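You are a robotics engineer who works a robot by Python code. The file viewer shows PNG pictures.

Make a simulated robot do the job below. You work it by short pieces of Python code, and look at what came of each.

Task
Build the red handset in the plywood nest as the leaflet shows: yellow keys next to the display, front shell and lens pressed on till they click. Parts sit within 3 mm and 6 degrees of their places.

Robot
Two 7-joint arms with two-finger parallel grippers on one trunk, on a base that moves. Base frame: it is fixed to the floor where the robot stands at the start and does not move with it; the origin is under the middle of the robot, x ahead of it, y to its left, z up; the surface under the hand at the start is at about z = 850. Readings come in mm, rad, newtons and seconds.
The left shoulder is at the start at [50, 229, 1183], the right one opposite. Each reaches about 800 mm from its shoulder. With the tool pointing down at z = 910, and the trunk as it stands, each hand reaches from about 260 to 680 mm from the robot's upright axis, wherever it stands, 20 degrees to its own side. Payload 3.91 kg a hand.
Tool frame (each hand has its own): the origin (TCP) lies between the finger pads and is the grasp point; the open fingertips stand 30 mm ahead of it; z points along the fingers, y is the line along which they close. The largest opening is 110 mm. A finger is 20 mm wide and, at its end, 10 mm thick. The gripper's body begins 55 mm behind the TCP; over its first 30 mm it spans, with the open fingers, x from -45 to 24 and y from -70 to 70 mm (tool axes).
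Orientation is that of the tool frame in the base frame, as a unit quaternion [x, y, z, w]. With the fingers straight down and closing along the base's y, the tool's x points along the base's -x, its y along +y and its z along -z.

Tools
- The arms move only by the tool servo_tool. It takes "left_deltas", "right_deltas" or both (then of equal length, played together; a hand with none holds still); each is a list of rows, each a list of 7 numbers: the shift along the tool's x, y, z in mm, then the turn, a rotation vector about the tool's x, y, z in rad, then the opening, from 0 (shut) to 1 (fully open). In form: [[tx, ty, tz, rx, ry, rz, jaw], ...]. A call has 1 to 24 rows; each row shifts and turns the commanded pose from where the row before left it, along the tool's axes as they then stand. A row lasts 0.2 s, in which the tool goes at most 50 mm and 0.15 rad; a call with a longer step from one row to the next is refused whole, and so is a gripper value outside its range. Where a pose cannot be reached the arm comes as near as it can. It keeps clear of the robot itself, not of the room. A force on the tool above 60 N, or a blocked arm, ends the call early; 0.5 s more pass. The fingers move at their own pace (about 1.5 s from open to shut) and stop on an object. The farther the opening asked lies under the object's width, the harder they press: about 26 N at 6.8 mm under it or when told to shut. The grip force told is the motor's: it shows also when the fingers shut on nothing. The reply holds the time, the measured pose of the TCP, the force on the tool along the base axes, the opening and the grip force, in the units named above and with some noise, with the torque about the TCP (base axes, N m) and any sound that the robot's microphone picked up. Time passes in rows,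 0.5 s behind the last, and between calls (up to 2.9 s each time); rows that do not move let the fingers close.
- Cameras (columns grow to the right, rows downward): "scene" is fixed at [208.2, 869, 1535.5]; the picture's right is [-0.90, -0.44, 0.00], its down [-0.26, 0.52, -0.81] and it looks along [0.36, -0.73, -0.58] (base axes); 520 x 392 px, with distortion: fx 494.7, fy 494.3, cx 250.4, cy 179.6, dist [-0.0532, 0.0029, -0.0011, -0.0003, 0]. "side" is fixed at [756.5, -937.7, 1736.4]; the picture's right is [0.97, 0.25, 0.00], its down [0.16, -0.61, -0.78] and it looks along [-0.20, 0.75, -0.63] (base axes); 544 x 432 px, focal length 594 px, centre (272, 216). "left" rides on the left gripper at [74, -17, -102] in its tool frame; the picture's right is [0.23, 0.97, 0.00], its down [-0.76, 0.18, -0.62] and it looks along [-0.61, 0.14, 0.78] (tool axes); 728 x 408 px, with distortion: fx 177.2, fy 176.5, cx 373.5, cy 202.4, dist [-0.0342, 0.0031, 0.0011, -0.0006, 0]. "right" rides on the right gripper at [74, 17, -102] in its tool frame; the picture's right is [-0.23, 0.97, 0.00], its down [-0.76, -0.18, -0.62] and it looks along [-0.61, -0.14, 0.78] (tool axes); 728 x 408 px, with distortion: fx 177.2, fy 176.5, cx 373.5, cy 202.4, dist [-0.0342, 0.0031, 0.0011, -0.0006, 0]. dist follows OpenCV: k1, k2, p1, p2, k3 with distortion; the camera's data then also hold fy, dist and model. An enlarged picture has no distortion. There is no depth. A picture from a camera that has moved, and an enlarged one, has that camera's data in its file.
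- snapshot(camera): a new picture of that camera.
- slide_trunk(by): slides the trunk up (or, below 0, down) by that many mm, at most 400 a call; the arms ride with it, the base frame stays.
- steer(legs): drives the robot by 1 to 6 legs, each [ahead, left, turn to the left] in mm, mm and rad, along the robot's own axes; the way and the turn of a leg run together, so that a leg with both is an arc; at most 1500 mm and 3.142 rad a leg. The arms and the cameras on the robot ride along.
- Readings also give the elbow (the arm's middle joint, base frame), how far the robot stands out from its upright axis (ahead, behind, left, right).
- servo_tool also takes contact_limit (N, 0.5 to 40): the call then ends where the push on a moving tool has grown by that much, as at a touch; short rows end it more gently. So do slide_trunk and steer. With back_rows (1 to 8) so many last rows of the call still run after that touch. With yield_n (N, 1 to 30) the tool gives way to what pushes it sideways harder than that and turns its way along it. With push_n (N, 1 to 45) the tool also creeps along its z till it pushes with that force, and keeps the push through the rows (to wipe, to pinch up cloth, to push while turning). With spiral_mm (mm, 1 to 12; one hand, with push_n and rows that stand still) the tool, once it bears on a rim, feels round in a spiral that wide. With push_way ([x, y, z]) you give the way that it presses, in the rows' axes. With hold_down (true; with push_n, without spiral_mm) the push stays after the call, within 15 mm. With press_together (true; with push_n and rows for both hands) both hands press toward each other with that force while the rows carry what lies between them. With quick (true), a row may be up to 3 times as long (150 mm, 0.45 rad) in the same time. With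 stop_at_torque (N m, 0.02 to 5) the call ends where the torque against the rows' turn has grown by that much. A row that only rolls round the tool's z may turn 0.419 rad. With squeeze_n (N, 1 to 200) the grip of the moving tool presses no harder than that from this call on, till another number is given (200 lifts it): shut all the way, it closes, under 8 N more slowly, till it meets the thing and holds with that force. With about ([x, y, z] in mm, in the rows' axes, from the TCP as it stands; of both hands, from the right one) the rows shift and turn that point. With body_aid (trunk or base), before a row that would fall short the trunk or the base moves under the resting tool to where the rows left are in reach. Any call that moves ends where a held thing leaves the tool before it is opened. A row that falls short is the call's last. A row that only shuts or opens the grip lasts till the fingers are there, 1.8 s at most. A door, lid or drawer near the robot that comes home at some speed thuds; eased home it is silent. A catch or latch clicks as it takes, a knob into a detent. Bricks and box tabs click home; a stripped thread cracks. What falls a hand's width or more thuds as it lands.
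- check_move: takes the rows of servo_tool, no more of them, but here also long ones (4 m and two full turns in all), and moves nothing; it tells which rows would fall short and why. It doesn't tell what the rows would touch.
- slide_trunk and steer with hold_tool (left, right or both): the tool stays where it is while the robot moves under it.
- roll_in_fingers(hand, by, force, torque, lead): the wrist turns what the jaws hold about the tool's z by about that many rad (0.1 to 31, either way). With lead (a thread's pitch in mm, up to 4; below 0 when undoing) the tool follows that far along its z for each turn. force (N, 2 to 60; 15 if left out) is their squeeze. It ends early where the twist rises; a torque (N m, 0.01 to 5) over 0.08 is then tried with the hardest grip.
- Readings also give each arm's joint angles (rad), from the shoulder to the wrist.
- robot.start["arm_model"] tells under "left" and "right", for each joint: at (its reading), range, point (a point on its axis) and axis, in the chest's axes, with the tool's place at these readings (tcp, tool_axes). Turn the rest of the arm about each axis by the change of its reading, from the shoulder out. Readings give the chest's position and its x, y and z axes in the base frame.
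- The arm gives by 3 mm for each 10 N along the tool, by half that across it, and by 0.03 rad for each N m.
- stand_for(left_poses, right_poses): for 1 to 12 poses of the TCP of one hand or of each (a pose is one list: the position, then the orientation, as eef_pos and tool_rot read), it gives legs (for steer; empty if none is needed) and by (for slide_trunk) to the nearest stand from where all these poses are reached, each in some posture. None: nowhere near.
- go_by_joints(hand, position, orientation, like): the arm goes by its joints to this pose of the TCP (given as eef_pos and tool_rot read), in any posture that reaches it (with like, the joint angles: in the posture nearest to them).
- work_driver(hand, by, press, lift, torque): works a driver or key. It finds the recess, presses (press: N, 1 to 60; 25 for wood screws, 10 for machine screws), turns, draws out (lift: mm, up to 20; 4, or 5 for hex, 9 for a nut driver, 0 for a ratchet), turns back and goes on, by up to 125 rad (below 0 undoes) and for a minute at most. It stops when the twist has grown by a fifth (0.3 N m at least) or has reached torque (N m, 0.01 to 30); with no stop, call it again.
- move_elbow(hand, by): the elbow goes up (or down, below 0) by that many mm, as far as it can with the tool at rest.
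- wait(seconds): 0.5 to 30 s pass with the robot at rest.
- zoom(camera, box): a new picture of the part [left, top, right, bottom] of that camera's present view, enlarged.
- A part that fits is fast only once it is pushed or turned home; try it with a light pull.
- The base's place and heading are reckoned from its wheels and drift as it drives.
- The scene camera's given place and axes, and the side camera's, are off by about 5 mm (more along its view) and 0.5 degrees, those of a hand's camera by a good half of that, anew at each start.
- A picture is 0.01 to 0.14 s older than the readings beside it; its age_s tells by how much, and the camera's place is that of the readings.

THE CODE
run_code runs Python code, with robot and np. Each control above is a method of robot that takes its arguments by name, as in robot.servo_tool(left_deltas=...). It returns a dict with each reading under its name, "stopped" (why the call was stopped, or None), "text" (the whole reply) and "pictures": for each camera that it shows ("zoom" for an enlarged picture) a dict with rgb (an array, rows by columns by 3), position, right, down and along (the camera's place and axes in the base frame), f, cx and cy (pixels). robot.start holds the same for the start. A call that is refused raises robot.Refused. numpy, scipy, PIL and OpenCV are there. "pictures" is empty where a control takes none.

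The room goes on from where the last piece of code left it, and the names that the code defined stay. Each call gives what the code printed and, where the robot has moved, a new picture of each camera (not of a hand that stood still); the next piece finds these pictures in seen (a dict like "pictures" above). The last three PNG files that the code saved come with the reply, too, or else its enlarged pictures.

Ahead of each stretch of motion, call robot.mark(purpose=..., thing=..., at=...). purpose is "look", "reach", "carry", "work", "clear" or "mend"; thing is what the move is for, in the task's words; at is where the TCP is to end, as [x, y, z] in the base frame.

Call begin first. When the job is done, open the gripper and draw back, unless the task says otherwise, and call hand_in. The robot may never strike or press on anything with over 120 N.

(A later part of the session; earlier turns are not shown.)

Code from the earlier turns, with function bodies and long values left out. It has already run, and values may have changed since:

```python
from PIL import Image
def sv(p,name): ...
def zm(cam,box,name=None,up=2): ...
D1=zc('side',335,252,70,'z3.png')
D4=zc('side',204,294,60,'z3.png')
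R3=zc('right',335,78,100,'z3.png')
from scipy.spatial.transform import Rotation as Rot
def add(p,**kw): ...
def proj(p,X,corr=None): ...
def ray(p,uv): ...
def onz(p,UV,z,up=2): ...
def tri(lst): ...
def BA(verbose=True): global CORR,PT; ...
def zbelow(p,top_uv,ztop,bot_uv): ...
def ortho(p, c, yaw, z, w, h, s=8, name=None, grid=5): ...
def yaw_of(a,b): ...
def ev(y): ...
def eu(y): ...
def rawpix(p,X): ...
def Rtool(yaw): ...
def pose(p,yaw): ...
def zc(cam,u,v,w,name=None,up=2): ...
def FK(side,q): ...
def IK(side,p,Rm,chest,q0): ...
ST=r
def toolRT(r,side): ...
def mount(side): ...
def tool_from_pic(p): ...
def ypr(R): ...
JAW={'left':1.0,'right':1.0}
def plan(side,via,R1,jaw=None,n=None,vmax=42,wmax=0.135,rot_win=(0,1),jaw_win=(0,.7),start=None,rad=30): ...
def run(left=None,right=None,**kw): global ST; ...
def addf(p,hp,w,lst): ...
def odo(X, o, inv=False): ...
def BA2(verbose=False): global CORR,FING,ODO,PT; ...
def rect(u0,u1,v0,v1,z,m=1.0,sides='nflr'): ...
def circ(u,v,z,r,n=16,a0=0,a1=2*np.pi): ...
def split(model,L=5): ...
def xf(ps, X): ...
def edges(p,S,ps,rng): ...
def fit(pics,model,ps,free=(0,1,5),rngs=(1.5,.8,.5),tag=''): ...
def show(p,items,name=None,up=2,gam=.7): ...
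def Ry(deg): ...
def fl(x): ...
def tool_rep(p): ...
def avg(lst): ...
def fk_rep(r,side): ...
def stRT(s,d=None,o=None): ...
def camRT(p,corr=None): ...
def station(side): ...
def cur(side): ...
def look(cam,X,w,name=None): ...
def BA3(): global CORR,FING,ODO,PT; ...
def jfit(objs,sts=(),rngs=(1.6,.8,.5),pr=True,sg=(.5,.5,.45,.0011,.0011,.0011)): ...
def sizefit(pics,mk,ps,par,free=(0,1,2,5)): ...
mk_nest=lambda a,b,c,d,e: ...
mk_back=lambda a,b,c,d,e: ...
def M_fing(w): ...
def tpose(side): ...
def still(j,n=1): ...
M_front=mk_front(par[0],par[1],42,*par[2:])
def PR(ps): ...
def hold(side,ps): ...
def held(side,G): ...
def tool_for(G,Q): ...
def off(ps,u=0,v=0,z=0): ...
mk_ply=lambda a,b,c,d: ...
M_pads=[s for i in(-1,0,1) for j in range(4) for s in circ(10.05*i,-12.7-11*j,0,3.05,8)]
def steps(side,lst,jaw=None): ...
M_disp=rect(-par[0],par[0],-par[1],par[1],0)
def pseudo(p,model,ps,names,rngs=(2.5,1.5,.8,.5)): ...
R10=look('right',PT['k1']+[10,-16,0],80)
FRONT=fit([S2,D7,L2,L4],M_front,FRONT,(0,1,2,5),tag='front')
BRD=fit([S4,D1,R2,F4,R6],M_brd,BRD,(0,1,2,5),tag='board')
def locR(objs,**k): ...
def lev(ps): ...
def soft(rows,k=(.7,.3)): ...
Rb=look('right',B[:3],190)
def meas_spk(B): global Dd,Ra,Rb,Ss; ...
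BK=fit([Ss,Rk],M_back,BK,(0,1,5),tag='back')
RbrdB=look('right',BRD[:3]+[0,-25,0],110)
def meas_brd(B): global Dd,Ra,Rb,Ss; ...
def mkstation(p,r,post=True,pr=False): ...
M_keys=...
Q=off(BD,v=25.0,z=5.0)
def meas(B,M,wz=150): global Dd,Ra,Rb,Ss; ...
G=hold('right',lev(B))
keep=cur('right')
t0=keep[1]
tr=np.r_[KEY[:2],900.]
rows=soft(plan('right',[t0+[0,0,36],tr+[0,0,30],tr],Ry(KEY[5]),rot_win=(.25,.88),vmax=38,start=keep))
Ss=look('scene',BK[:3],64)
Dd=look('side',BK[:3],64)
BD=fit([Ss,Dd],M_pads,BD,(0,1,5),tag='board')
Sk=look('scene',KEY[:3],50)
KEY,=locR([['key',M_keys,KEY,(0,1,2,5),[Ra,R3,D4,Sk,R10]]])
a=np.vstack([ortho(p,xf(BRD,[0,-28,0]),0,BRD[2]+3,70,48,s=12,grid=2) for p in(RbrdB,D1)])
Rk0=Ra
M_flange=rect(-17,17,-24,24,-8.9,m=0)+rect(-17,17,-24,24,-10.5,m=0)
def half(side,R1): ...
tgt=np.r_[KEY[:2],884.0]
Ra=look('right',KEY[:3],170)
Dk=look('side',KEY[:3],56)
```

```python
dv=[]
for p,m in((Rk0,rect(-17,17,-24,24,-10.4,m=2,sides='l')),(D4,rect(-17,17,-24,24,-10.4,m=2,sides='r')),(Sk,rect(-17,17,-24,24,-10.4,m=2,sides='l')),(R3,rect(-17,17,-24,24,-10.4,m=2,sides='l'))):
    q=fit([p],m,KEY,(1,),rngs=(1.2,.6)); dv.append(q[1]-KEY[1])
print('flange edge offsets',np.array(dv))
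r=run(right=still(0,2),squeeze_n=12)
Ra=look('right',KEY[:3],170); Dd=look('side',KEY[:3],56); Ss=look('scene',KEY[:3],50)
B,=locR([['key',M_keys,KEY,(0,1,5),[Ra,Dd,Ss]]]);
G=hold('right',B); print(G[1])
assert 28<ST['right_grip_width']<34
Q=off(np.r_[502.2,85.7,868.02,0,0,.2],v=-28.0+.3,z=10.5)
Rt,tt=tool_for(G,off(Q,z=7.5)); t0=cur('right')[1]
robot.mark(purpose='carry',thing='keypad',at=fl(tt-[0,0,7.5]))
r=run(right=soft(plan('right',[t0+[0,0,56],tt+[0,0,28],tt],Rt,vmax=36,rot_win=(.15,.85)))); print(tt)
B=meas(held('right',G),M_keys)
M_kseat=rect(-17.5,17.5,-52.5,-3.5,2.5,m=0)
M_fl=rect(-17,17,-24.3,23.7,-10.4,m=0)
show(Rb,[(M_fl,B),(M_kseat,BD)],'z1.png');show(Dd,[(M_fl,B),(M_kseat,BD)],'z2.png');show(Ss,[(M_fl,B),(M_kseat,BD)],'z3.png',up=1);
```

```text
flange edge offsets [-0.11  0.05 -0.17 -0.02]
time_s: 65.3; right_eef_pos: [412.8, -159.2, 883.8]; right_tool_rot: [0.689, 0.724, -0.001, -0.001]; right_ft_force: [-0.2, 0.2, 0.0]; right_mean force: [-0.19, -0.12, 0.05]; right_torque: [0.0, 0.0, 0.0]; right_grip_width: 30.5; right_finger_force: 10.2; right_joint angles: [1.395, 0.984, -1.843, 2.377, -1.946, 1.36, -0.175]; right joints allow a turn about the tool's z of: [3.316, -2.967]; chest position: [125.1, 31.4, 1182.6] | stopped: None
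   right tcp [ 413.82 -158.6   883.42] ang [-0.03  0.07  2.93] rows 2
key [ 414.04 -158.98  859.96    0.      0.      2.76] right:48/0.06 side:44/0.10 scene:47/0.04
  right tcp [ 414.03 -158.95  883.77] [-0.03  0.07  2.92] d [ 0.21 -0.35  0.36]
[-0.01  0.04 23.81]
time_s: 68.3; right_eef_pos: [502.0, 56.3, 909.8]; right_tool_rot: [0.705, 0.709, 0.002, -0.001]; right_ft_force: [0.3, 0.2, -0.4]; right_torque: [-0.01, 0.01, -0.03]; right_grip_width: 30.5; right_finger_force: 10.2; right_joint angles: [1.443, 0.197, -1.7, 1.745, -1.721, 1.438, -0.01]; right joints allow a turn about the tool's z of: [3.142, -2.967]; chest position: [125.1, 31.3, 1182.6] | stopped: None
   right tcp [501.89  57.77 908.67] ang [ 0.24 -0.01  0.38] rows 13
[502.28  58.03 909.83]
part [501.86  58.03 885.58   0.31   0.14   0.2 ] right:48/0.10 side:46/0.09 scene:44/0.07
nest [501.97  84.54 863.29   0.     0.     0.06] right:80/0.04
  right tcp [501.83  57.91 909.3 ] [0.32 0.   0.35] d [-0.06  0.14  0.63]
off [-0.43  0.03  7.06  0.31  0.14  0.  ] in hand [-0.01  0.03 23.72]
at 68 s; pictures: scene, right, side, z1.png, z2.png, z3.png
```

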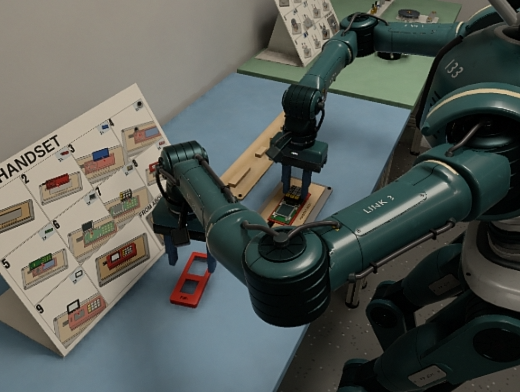

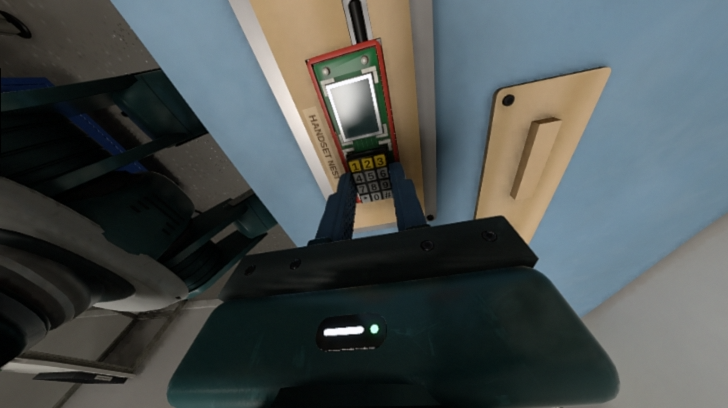

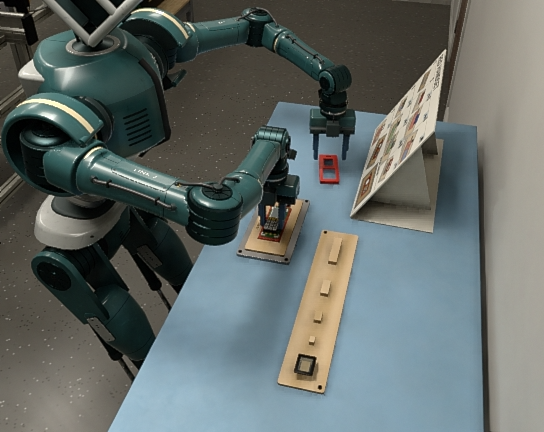

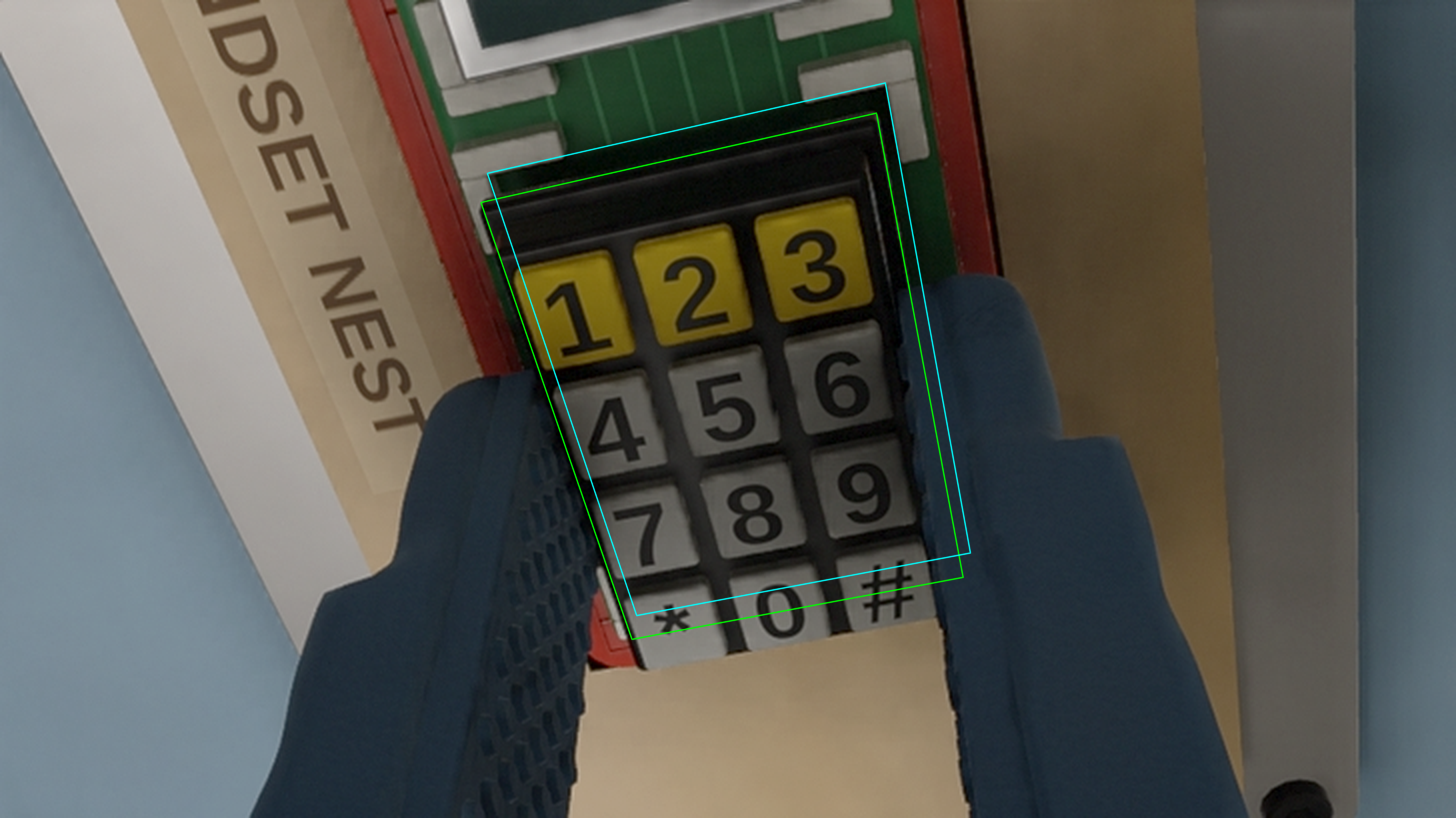

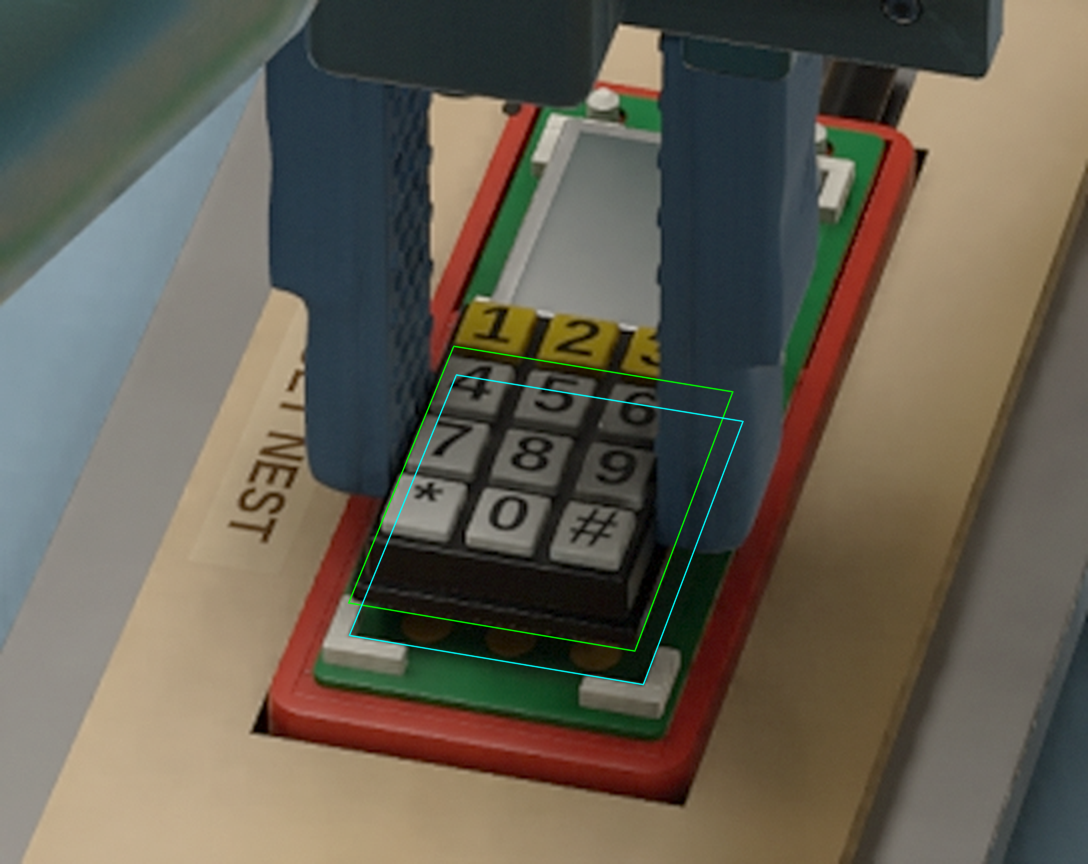

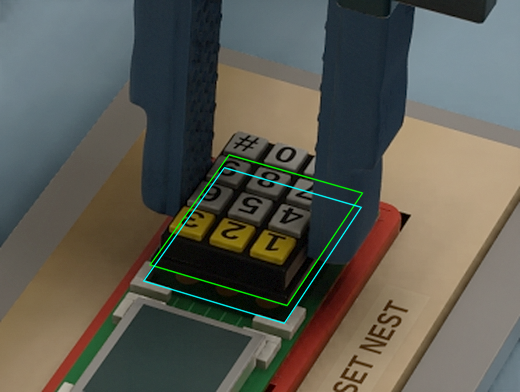

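```python
M_kbr=[seg for su in(-1,1) for vv,sv in((-3.5,-1),(-52.5,1)) for seg in[((su*11,vv,2.4),(su*17,vv,2.4)),((su*17.5,vv+sv*.7,2.4),(su*17.5,vv+sv*6.3,2.4))]]
BD2=fit([Rb,Dd,Ss],M_kbr,BD,(0,1),rngs=(.8,.5),tag='seat')
Q=off(BD2,v=-27.9,z=10.5); print(Q,B-Q)
G=hold('right',lev(B)); d=Q-B
r=run(right=steps('right',[(d[0]*.5,d[1]*.5,-1.2,0),(d[0]*.4,d[1]*.4,-1.4,0),(0,0,-1.,0),(0,0,-.3,0)]))
B=meas(held('right',G),M_keys)
M_fl=rect(-17,17,-24.1,23.9,-10.4,m=0)
show(Rb,[(M_fl,B),(M_kbr,BD2)],'z1.png',up=1);
```

```text
seat [502.33  85.6  868.02   0.     0.     0.19] n 17 / 24 med|r| 0.11
[502.42  57.7  878.52   0.     0.     0.19] [-0.56  0.33  7.06  0.31  0.14  0.02]
time_s: 69.2; right_eef_pos: [503.0, 55.9, 905.2]; right_tool_rot: [0.706, 0.709, 0.002, -0.001]; right_ft_force: [0.3, -0.1, -1.0]; right_torque: [0.0, 0.0, -0.02]; right_grip_width: 30.5; right_finger_force: 10.0; right_joint angles: [1.438, 0.197, -1.703, 1.738, -1.726, 1.433, -0.016]; right joints allow a turn about the tool's z of: [3.142, -2.967]; chest position: [125.1, 31.3, 1182.6] | stopped: None
   right tcp [503.03  57.6  905.59] ang [0.22 0.02 0.34] rows 4
part [503.35  57.6  882.12   0.3    0.17   0.16] right:48/0.09 side:46/0.06 scene:45/0.07
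nest [501.97  84.54 863.29   0.     0.     0.06] right:79/0.02
  right tcp [503.36  57.53 905.88] [0.28 0.   0.31] d [ 0.33 -0.06  0.29]
off [ 0.93 -0.1   3.6   0.3   0.17 -0.02] in hand [-0.06 -0.01 23.76]
at 69 s; pictures: scene, right, side, z1.png
```

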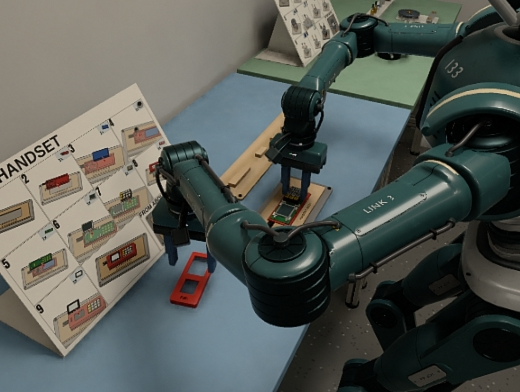

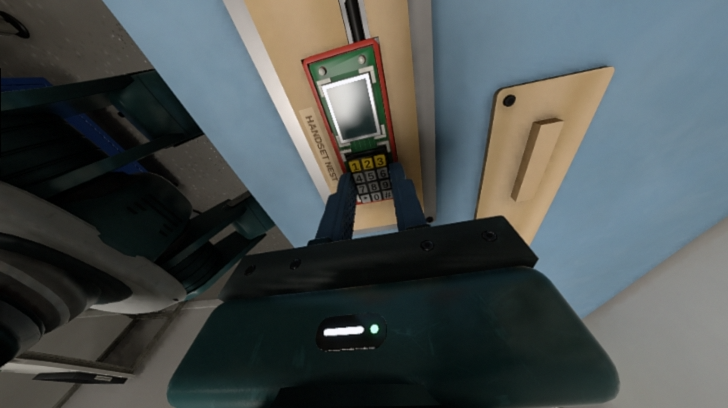

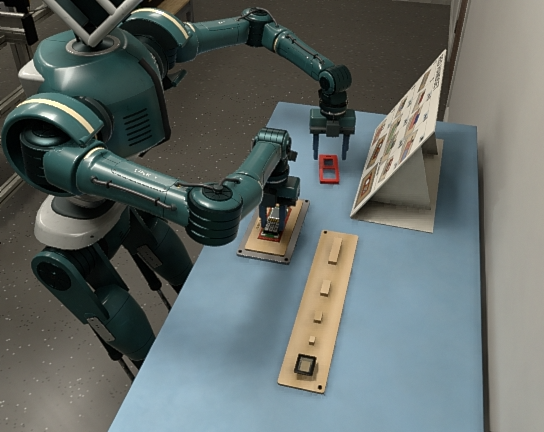

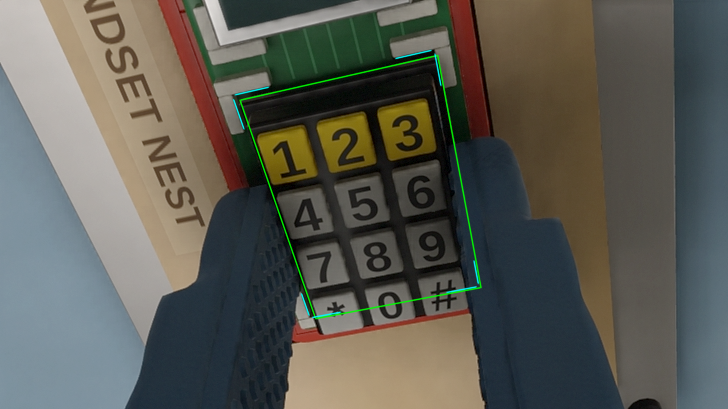

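```python
r=run(right=steps('right',[(-.55,.05,-.15,0),(-.4,0,-.15,0)]),contact_limit=3)
B=meas(held('right',G),M_keys)
d=B-Q
if max(abs(d[0]),abs(d[1]))<0.33:
    r=run(right=steps('right',[(-.5*d[0],-.5*d[1],-1.,0),(0,0,-1.,0),(0,0,-(d[2]-1.9)*.6,0),(0,0,-(d[2]-1.9)*.4,0)]),contact_limit=3)
    B=meas(held('right',G),M_keys)
show(Rb,[(M_fl,B),(M_kbr,BD2)],'z1.png',up=1);show(Dd,[],'z2.png');
```

```text
time_s: 69.9; right_eef_pos: [501.9, 56.7, 904.9]; right_tool_rot: [0.705, 0.709, 0.002, -0.001]; right_ft_force: [0.3, -0.3, -0.4]; right_torque: [0.01, 0.02, -0.03]; right_grip_width: 30.5; right_finger_force: 10.3; right_joint angles: [1.438, 0.195, -1.705, 1.744, -1.728, 1.433, -0.012]; right joints allow a turn about the tool's z of: [3.142, -2.967]; chest position: [125.0, 31.4, 1182.6] | stopped: None
   right tcp [502.06  58.59 905.37] ang [ 0.2  -0.01  0.46] rows 2
part [501.93  58.4  882.06   0.45   0.15   0.2 ] right:48/0.05 side:46/0.07 scene:45/0.08
nest [501.97  84.54 863.29   0.     0.     0.06] right:78/0.05
  right tcp [501.88  58.36 905.86] [0.27 0.01 0.4 ] d [-0.18 -0.24  0.49]
off [-0.49  0.7   3.54  0.45  0.15  0.01] in hand [-0.07  0.05 23.8 ]
at 70 s; pictures: scene, side, z1.png, z2.png
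```

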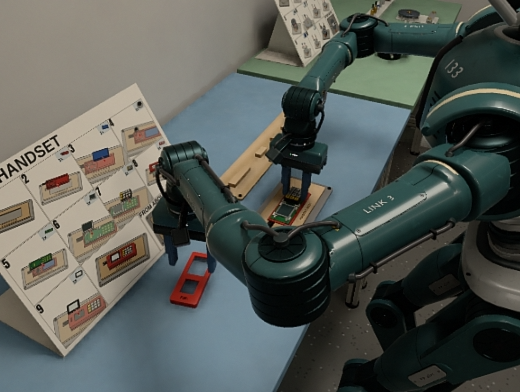

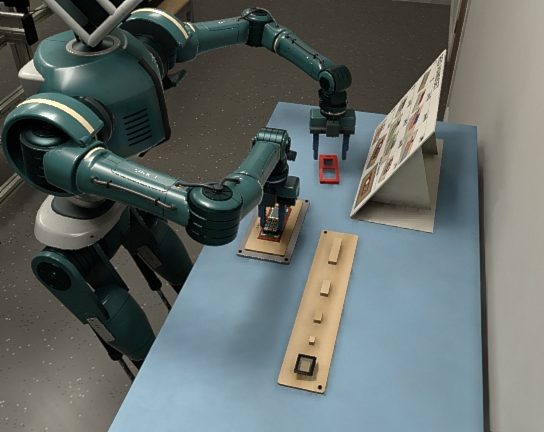

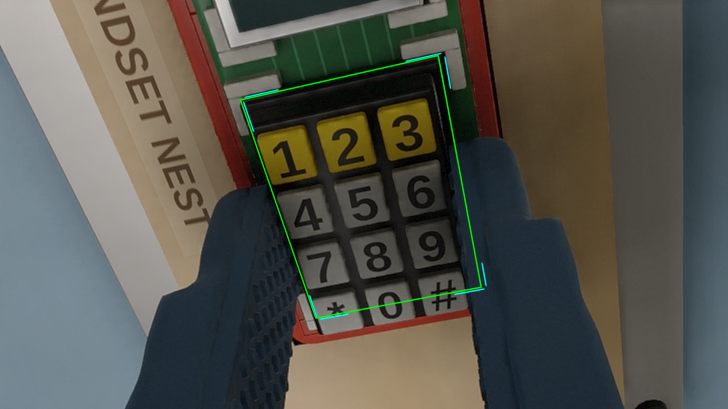

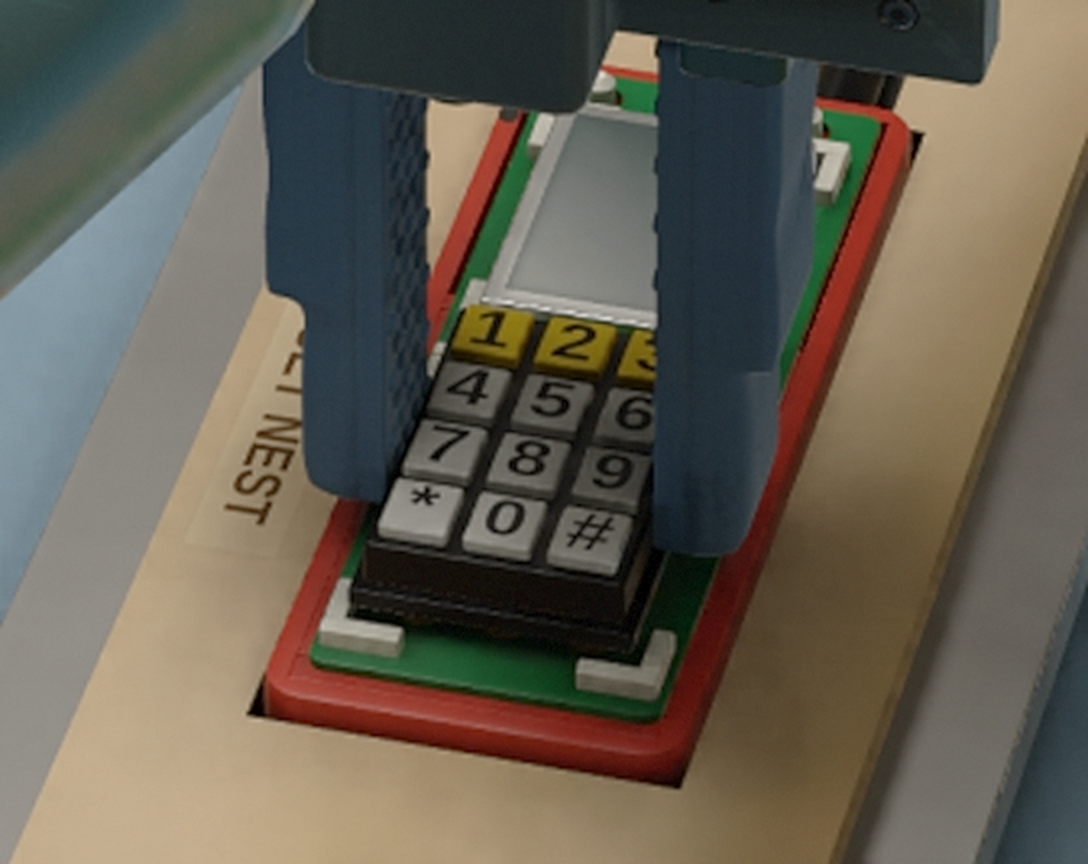

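```python
r=run(right=steps('right',[(.2,-.3,-.25,0),(.15,-.2,-.2,0)]),contact_limit=3)
B=meas(held('right',G),M_keys)
d=B-Q
if max(abs(d[0]),abs(d[1]))<0.4:
    r=run(right=steps('right',[(-.4*d[0],-.4*d[1],-.8,0),(0,0,-.8,0),(0,0,-(d[2]-1.6)*.6,0),(0,0,-(d[2]-1.6)*.4,0)]),contact_limit=3)
    B=meas(held('right',G),M_keys)
show(Rb,[(M_fl,B),(M_kbr,BD2)],'z1.png',up=1);show(Dd,[],'z2.png');
```

```text
time_s: 70.5; right_eef_pos: [501.9, 56.4, 904.7]; right_tool_rot: [0.705, 0.709, 0.002, -0.001]; right_ft_force: [-0.6, 1.0, 0.2]; right_torque: [0.0, 0.02, 0.04]; right_grip_width: 30.5; right_finger_force: 9.9; right_joint angles: [1.436, 0.199, -1.707, 1.742, -1.73, 1.431, -0.014]; right joints allow a turn about the tool's z of: [3.142, -2.967]; chest position: [125.1, 31.3, 1182.6] | stopped: None
   right tcp [502.17  57.05 904.5 ] ang [ 0.17 -0.01  0.4 ] rows 2
part [502.25  57.18 880.77   0.31   0.16   0.19] right:48/0.09 side:46/0.06 scene:45/0.08
nest [501.97  84.54 863.29   0.     0.     0.06] right:80/0.04
  right tcp [502.24  57.17 904.61] [ 0.26 -0.01  0.36] d [0.06 0.13 0.11]
off [-0.18 -0.51  2.25  0.31  0.16  0.01] in hand [-0.1   0.   23.84]
at 71 s; pictures: scene, side, z1.png, z2.png
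```

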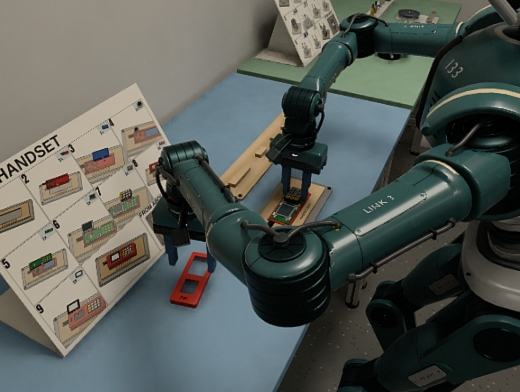

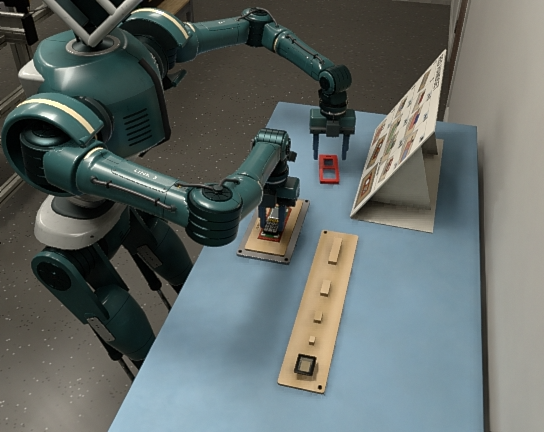

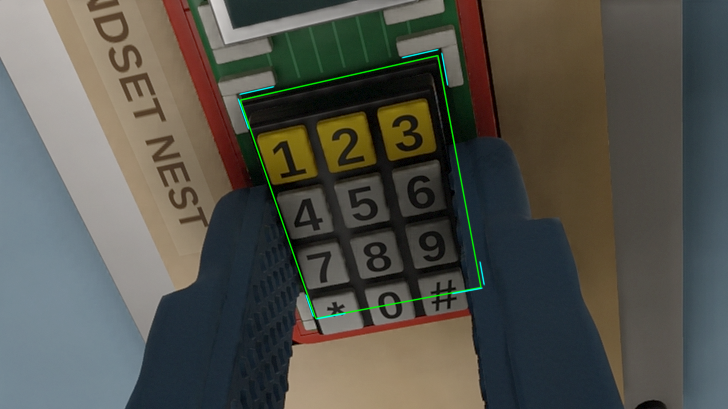

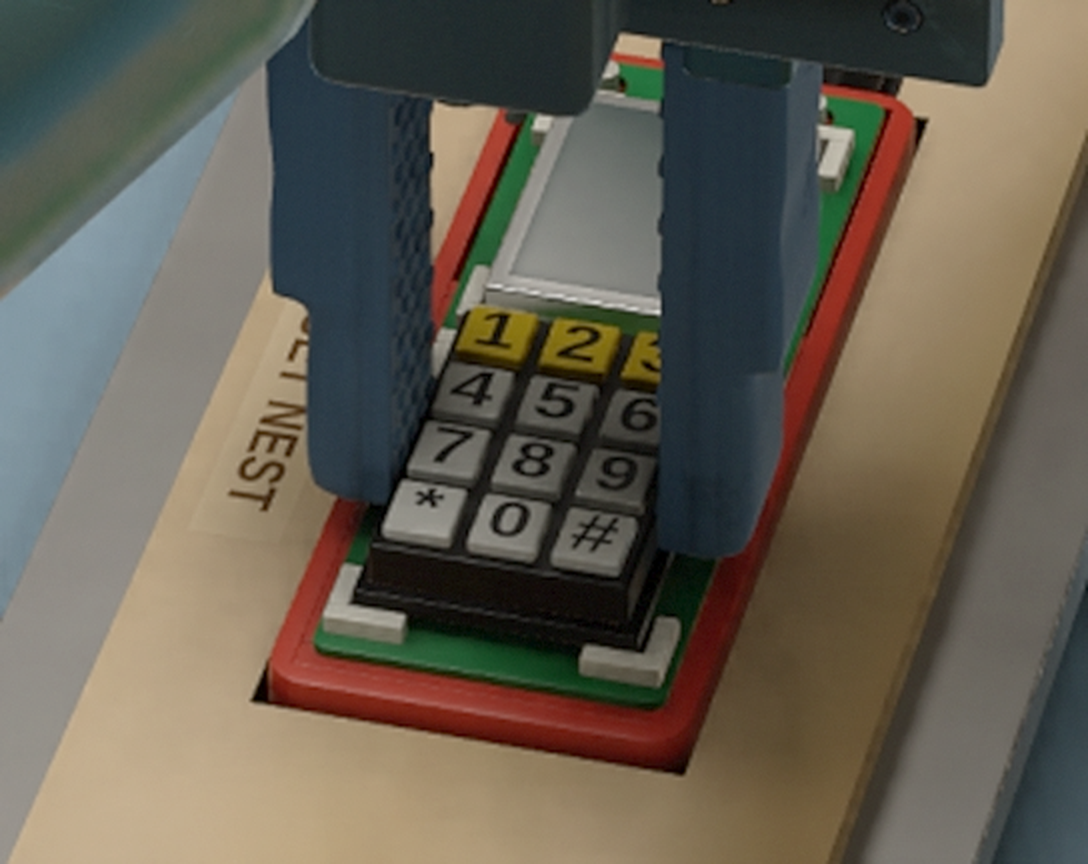

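```python
r=run(right=steps('right',[(0,.15,-.7,0),(0,0,-.9,0),(0,0,-.9,0)]),contact_limit=3)
B=meas(held('right',G),M_keys)
show(Rb,[],'z1.png',up=1);show(Dd,[],'z2.png');show(Ss,[],'z3.png');
```

```text
time_s: 71.5; right_eef_pos: [502.1, 57.2, 901.7]; right_tool_rot: [0.705, 0.709, 0.002, -0.001]; right_ft_force: [-0.4, 0.0, 0.7]; right_torque: [-0.01, 0.02, -0.02]; right_grip_width: 30.5; right_finger_force: 10.2; right_joint angles: [1.433, 0.199, -1.71, 1.74, -1.733, 1.428, -0.014]; right joints allow a turn about the tool's z of: [3.316, -2.967]; chest position: [125.1, 31.3, 1182.6] | stopped: None
   right tcp [502.46  57.58 901.53] ang [ 0.18 -0.02  0.35] rows 3
part [502.36  56.93 878.6    0.4    0.2    0.17] right:48/0.09 side:46/0.06 scene:45/0.07
nest [501.97  84.54 863.29   0.     0.     0.06] right:77/0.04
  right tcp [502.3   56.81 902.21] [ 0.25 -0.01  0.34] d [-0.15 -0.77  0.68]
off [-0.06 -0.77  0.07  0.4   0.2  -0.01] in hand [ 0.02  0.05 23.61]
at 72 s; pictures: scene, side, z1.png, z2.png, z3.png
```

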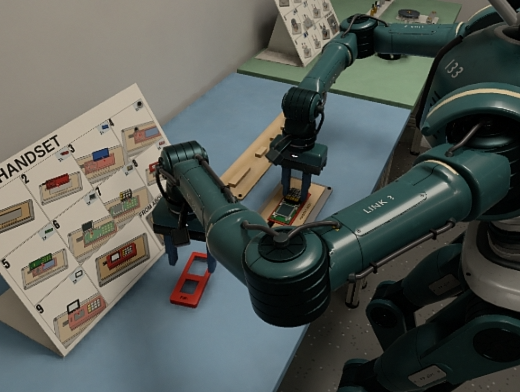

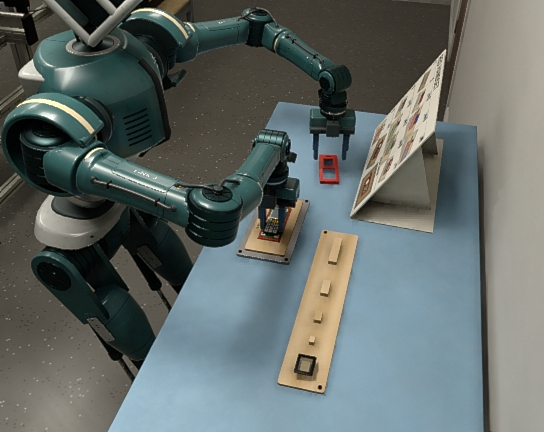

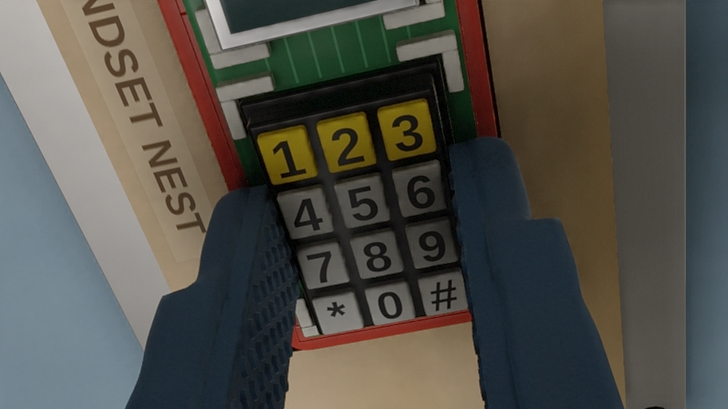

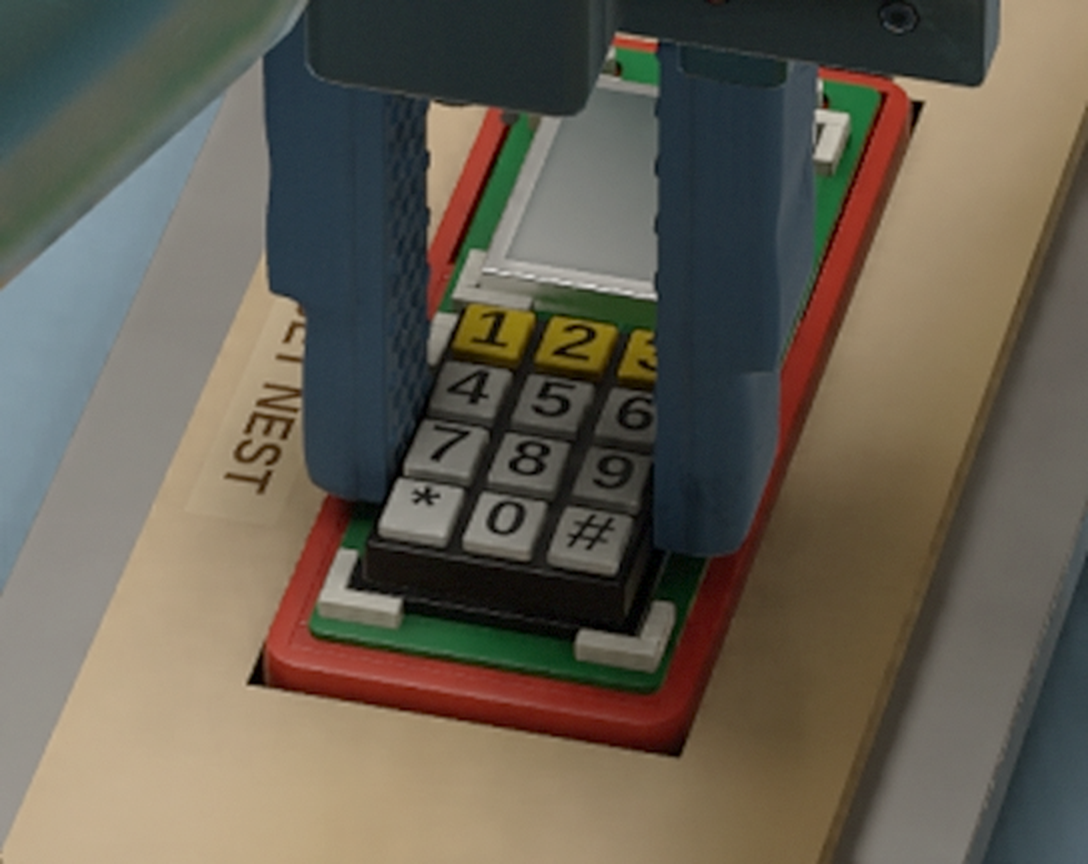

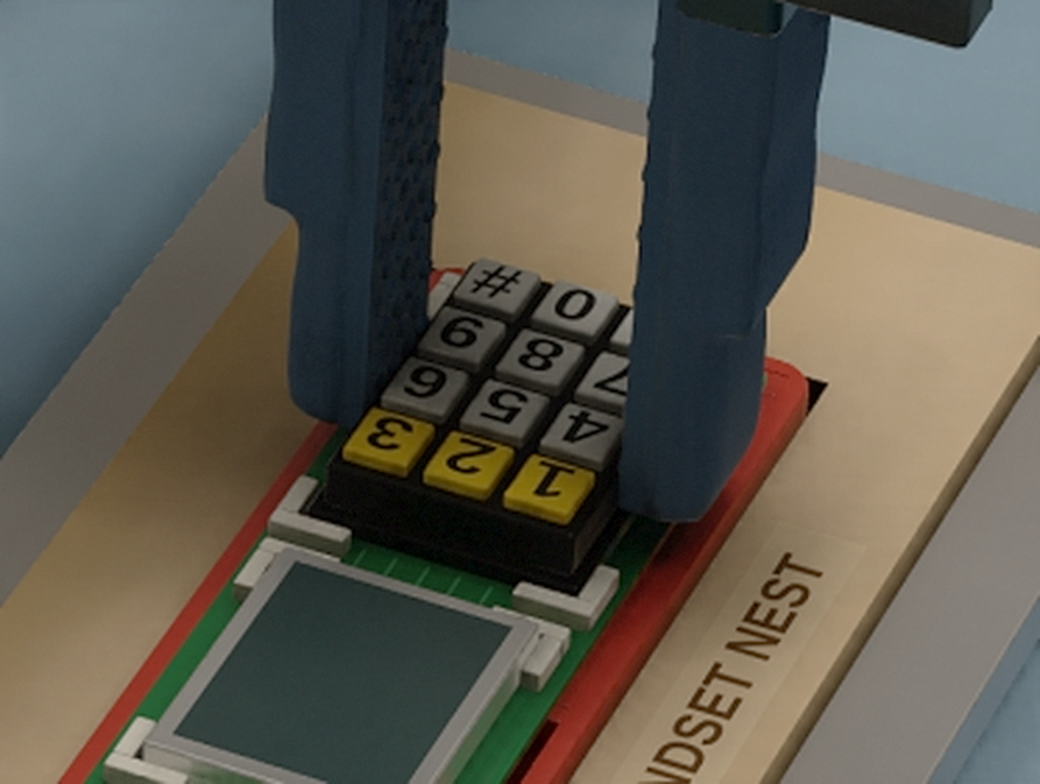

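```python
KP=lev(B)
mk_lens=lambda a,b: rect(-a,a,-b,b,0)
LENS=np.r_[np.mean([PT['Ln_'+k] for k in('fl','fr','nl','nr')],0),0,0,0.1]; print(LENS)
keep=cur('right')
robot.mark(purpose='clear',thing='keypad',at=fl(keep[1]+[0,0,35]))
r=run(right=still(42/110))
La=look('left',FRONT[:3]+[0,10,0],280)
jfit([['front',M_front,FRONT,(),[La]]],[station('left')],rngs=(2.2,1.4,.8,.5))
FLa=La
t0=keep[1]; tr=np.r_[LENS[:2],914.]
rr=soft(plan('right',[t0+[0,0,40],tr+[0,0,26],tr],Ry(LENS[5]),rot_win=(.25,.88),vmax=40,start=keep))
tl=np.r_[FRONT[:2],FRONT[2]+30-6.8]
rl=soft(plan('left',[tl],half('left',Ry(FRONT[5])),n=6))
rl=still(JAW['left'],len(rr)-len(rl))+rl
print(robot.check_move(left_deltas=rl,right_deltas=rr)['text'])
robot.mark(purpose='reach',thing='front shell',at=fl(tl))
r=run(left=rl,right=rr); print(tl,tr)
La=look('left',FRONT[:3]+[0,10,0],300)
jfit([['front',M_front,FRONT,(),[La]]],[station('left')],rngs=(2.2,1.4,.8,.5))
Ss=look('scene',BK[:3],64); Dd=look('side',BK[:3],64); Rl=look('right',LENS[:3],150)
show(Ss,[],'z1.png');show(Dd,[],'z2.png');show(Rl,[],'z3.png');
```

```text
[ 652.57 -290.24  869.98    0.      0.      0.1 ]
time_s: 72.1; right_eef_pos: [502.1, 57.2, 901.7]; right_tool_rot: [0.705, 0.709, 0.002, -0.001]; right_ft_force: [-1.3, 0.5, 0.4]; right_mean force: [0.28, -0.28, 0.23]; right_torque: [0.03, -0.01, 0.01]; right_grip_width: 42.5; right_finger_force: 0.0; right_joint angles: [1.431, 0.197, -1.71, 1.74, -1.733, 1.428, -0.014]; right joints allow a turn about the tool's z of: [3.316, -2.967]; chest position: [125.1, 31.3, 1182.6] | stopped: None
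   right tcp [502.1   57.82 901.3 ] ang [0.19 0.02 0.39] rows 1
front [580.61 346.51 860.07   0.     0.    12.25] left:52/0.06
  left tcp [580.63 347.31 918.93] [-0.05 -0.05 12.51] d [ 0.49 -0.23  0.24]
every row is in reach
time_s: 75.8; left_eef_pos: [581.2, 345.3, 882.6]; left_tool_rot: [0.627, 0.779, 0.0, 0.0]; left_ft_force: [-0.7, 0.0, -0.1]; left_torque: [0.01, 0.01, 0.02]; left_grip_width: 61.3; left_finger_force: 0.0; left_joint angles: [1.267, 1.049, -1.522, 1.726, 1.386, -1.382, -0.66]; right_eef_pos: [649.8, -291.7, 914.7]; right_tool_rot: [0.708, 0.706, 0.0, 0.002]; right_ft_force: [-0.2, -0.1, 0.5]; right_torque: [0.0, -0.01, -0.01]; right_grip_width: 42.5; right_finger_force: 0.1; right_joint angles: [1.478, 0.88, -1.677, 1.414, -1.606, 1.384, -1.03]; left joints allow a turn about the tool's z of: [2.269, -3.665]; right joints allow a turn about the tool's z of: [4.014, -1.92]; chest position: [125.0, 31.4, 1182.8] | stopped: None
   left tcp [579.44 346.32 882.24] ang [-0.04 -0.   12.5 ] rows 17
   right tcp [ 651.24 -290.81  914.6 ] ang [-0.15 -0.21 -0.07] rows 17
[580.61 346.51 883.27] [ 652.57 -290.24  914.  ]
front [580.61 346.51 860.07   0.     0.    12.25] left:51/0.05
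  left tcp [579.28 345.99 882.55] [-0.03 -0.   12.5 ] d [-0.16 -0.34  0.3 ]
at 76 s; pictures: scene, right, left, side, z1.png, z2.png, z3.png
```

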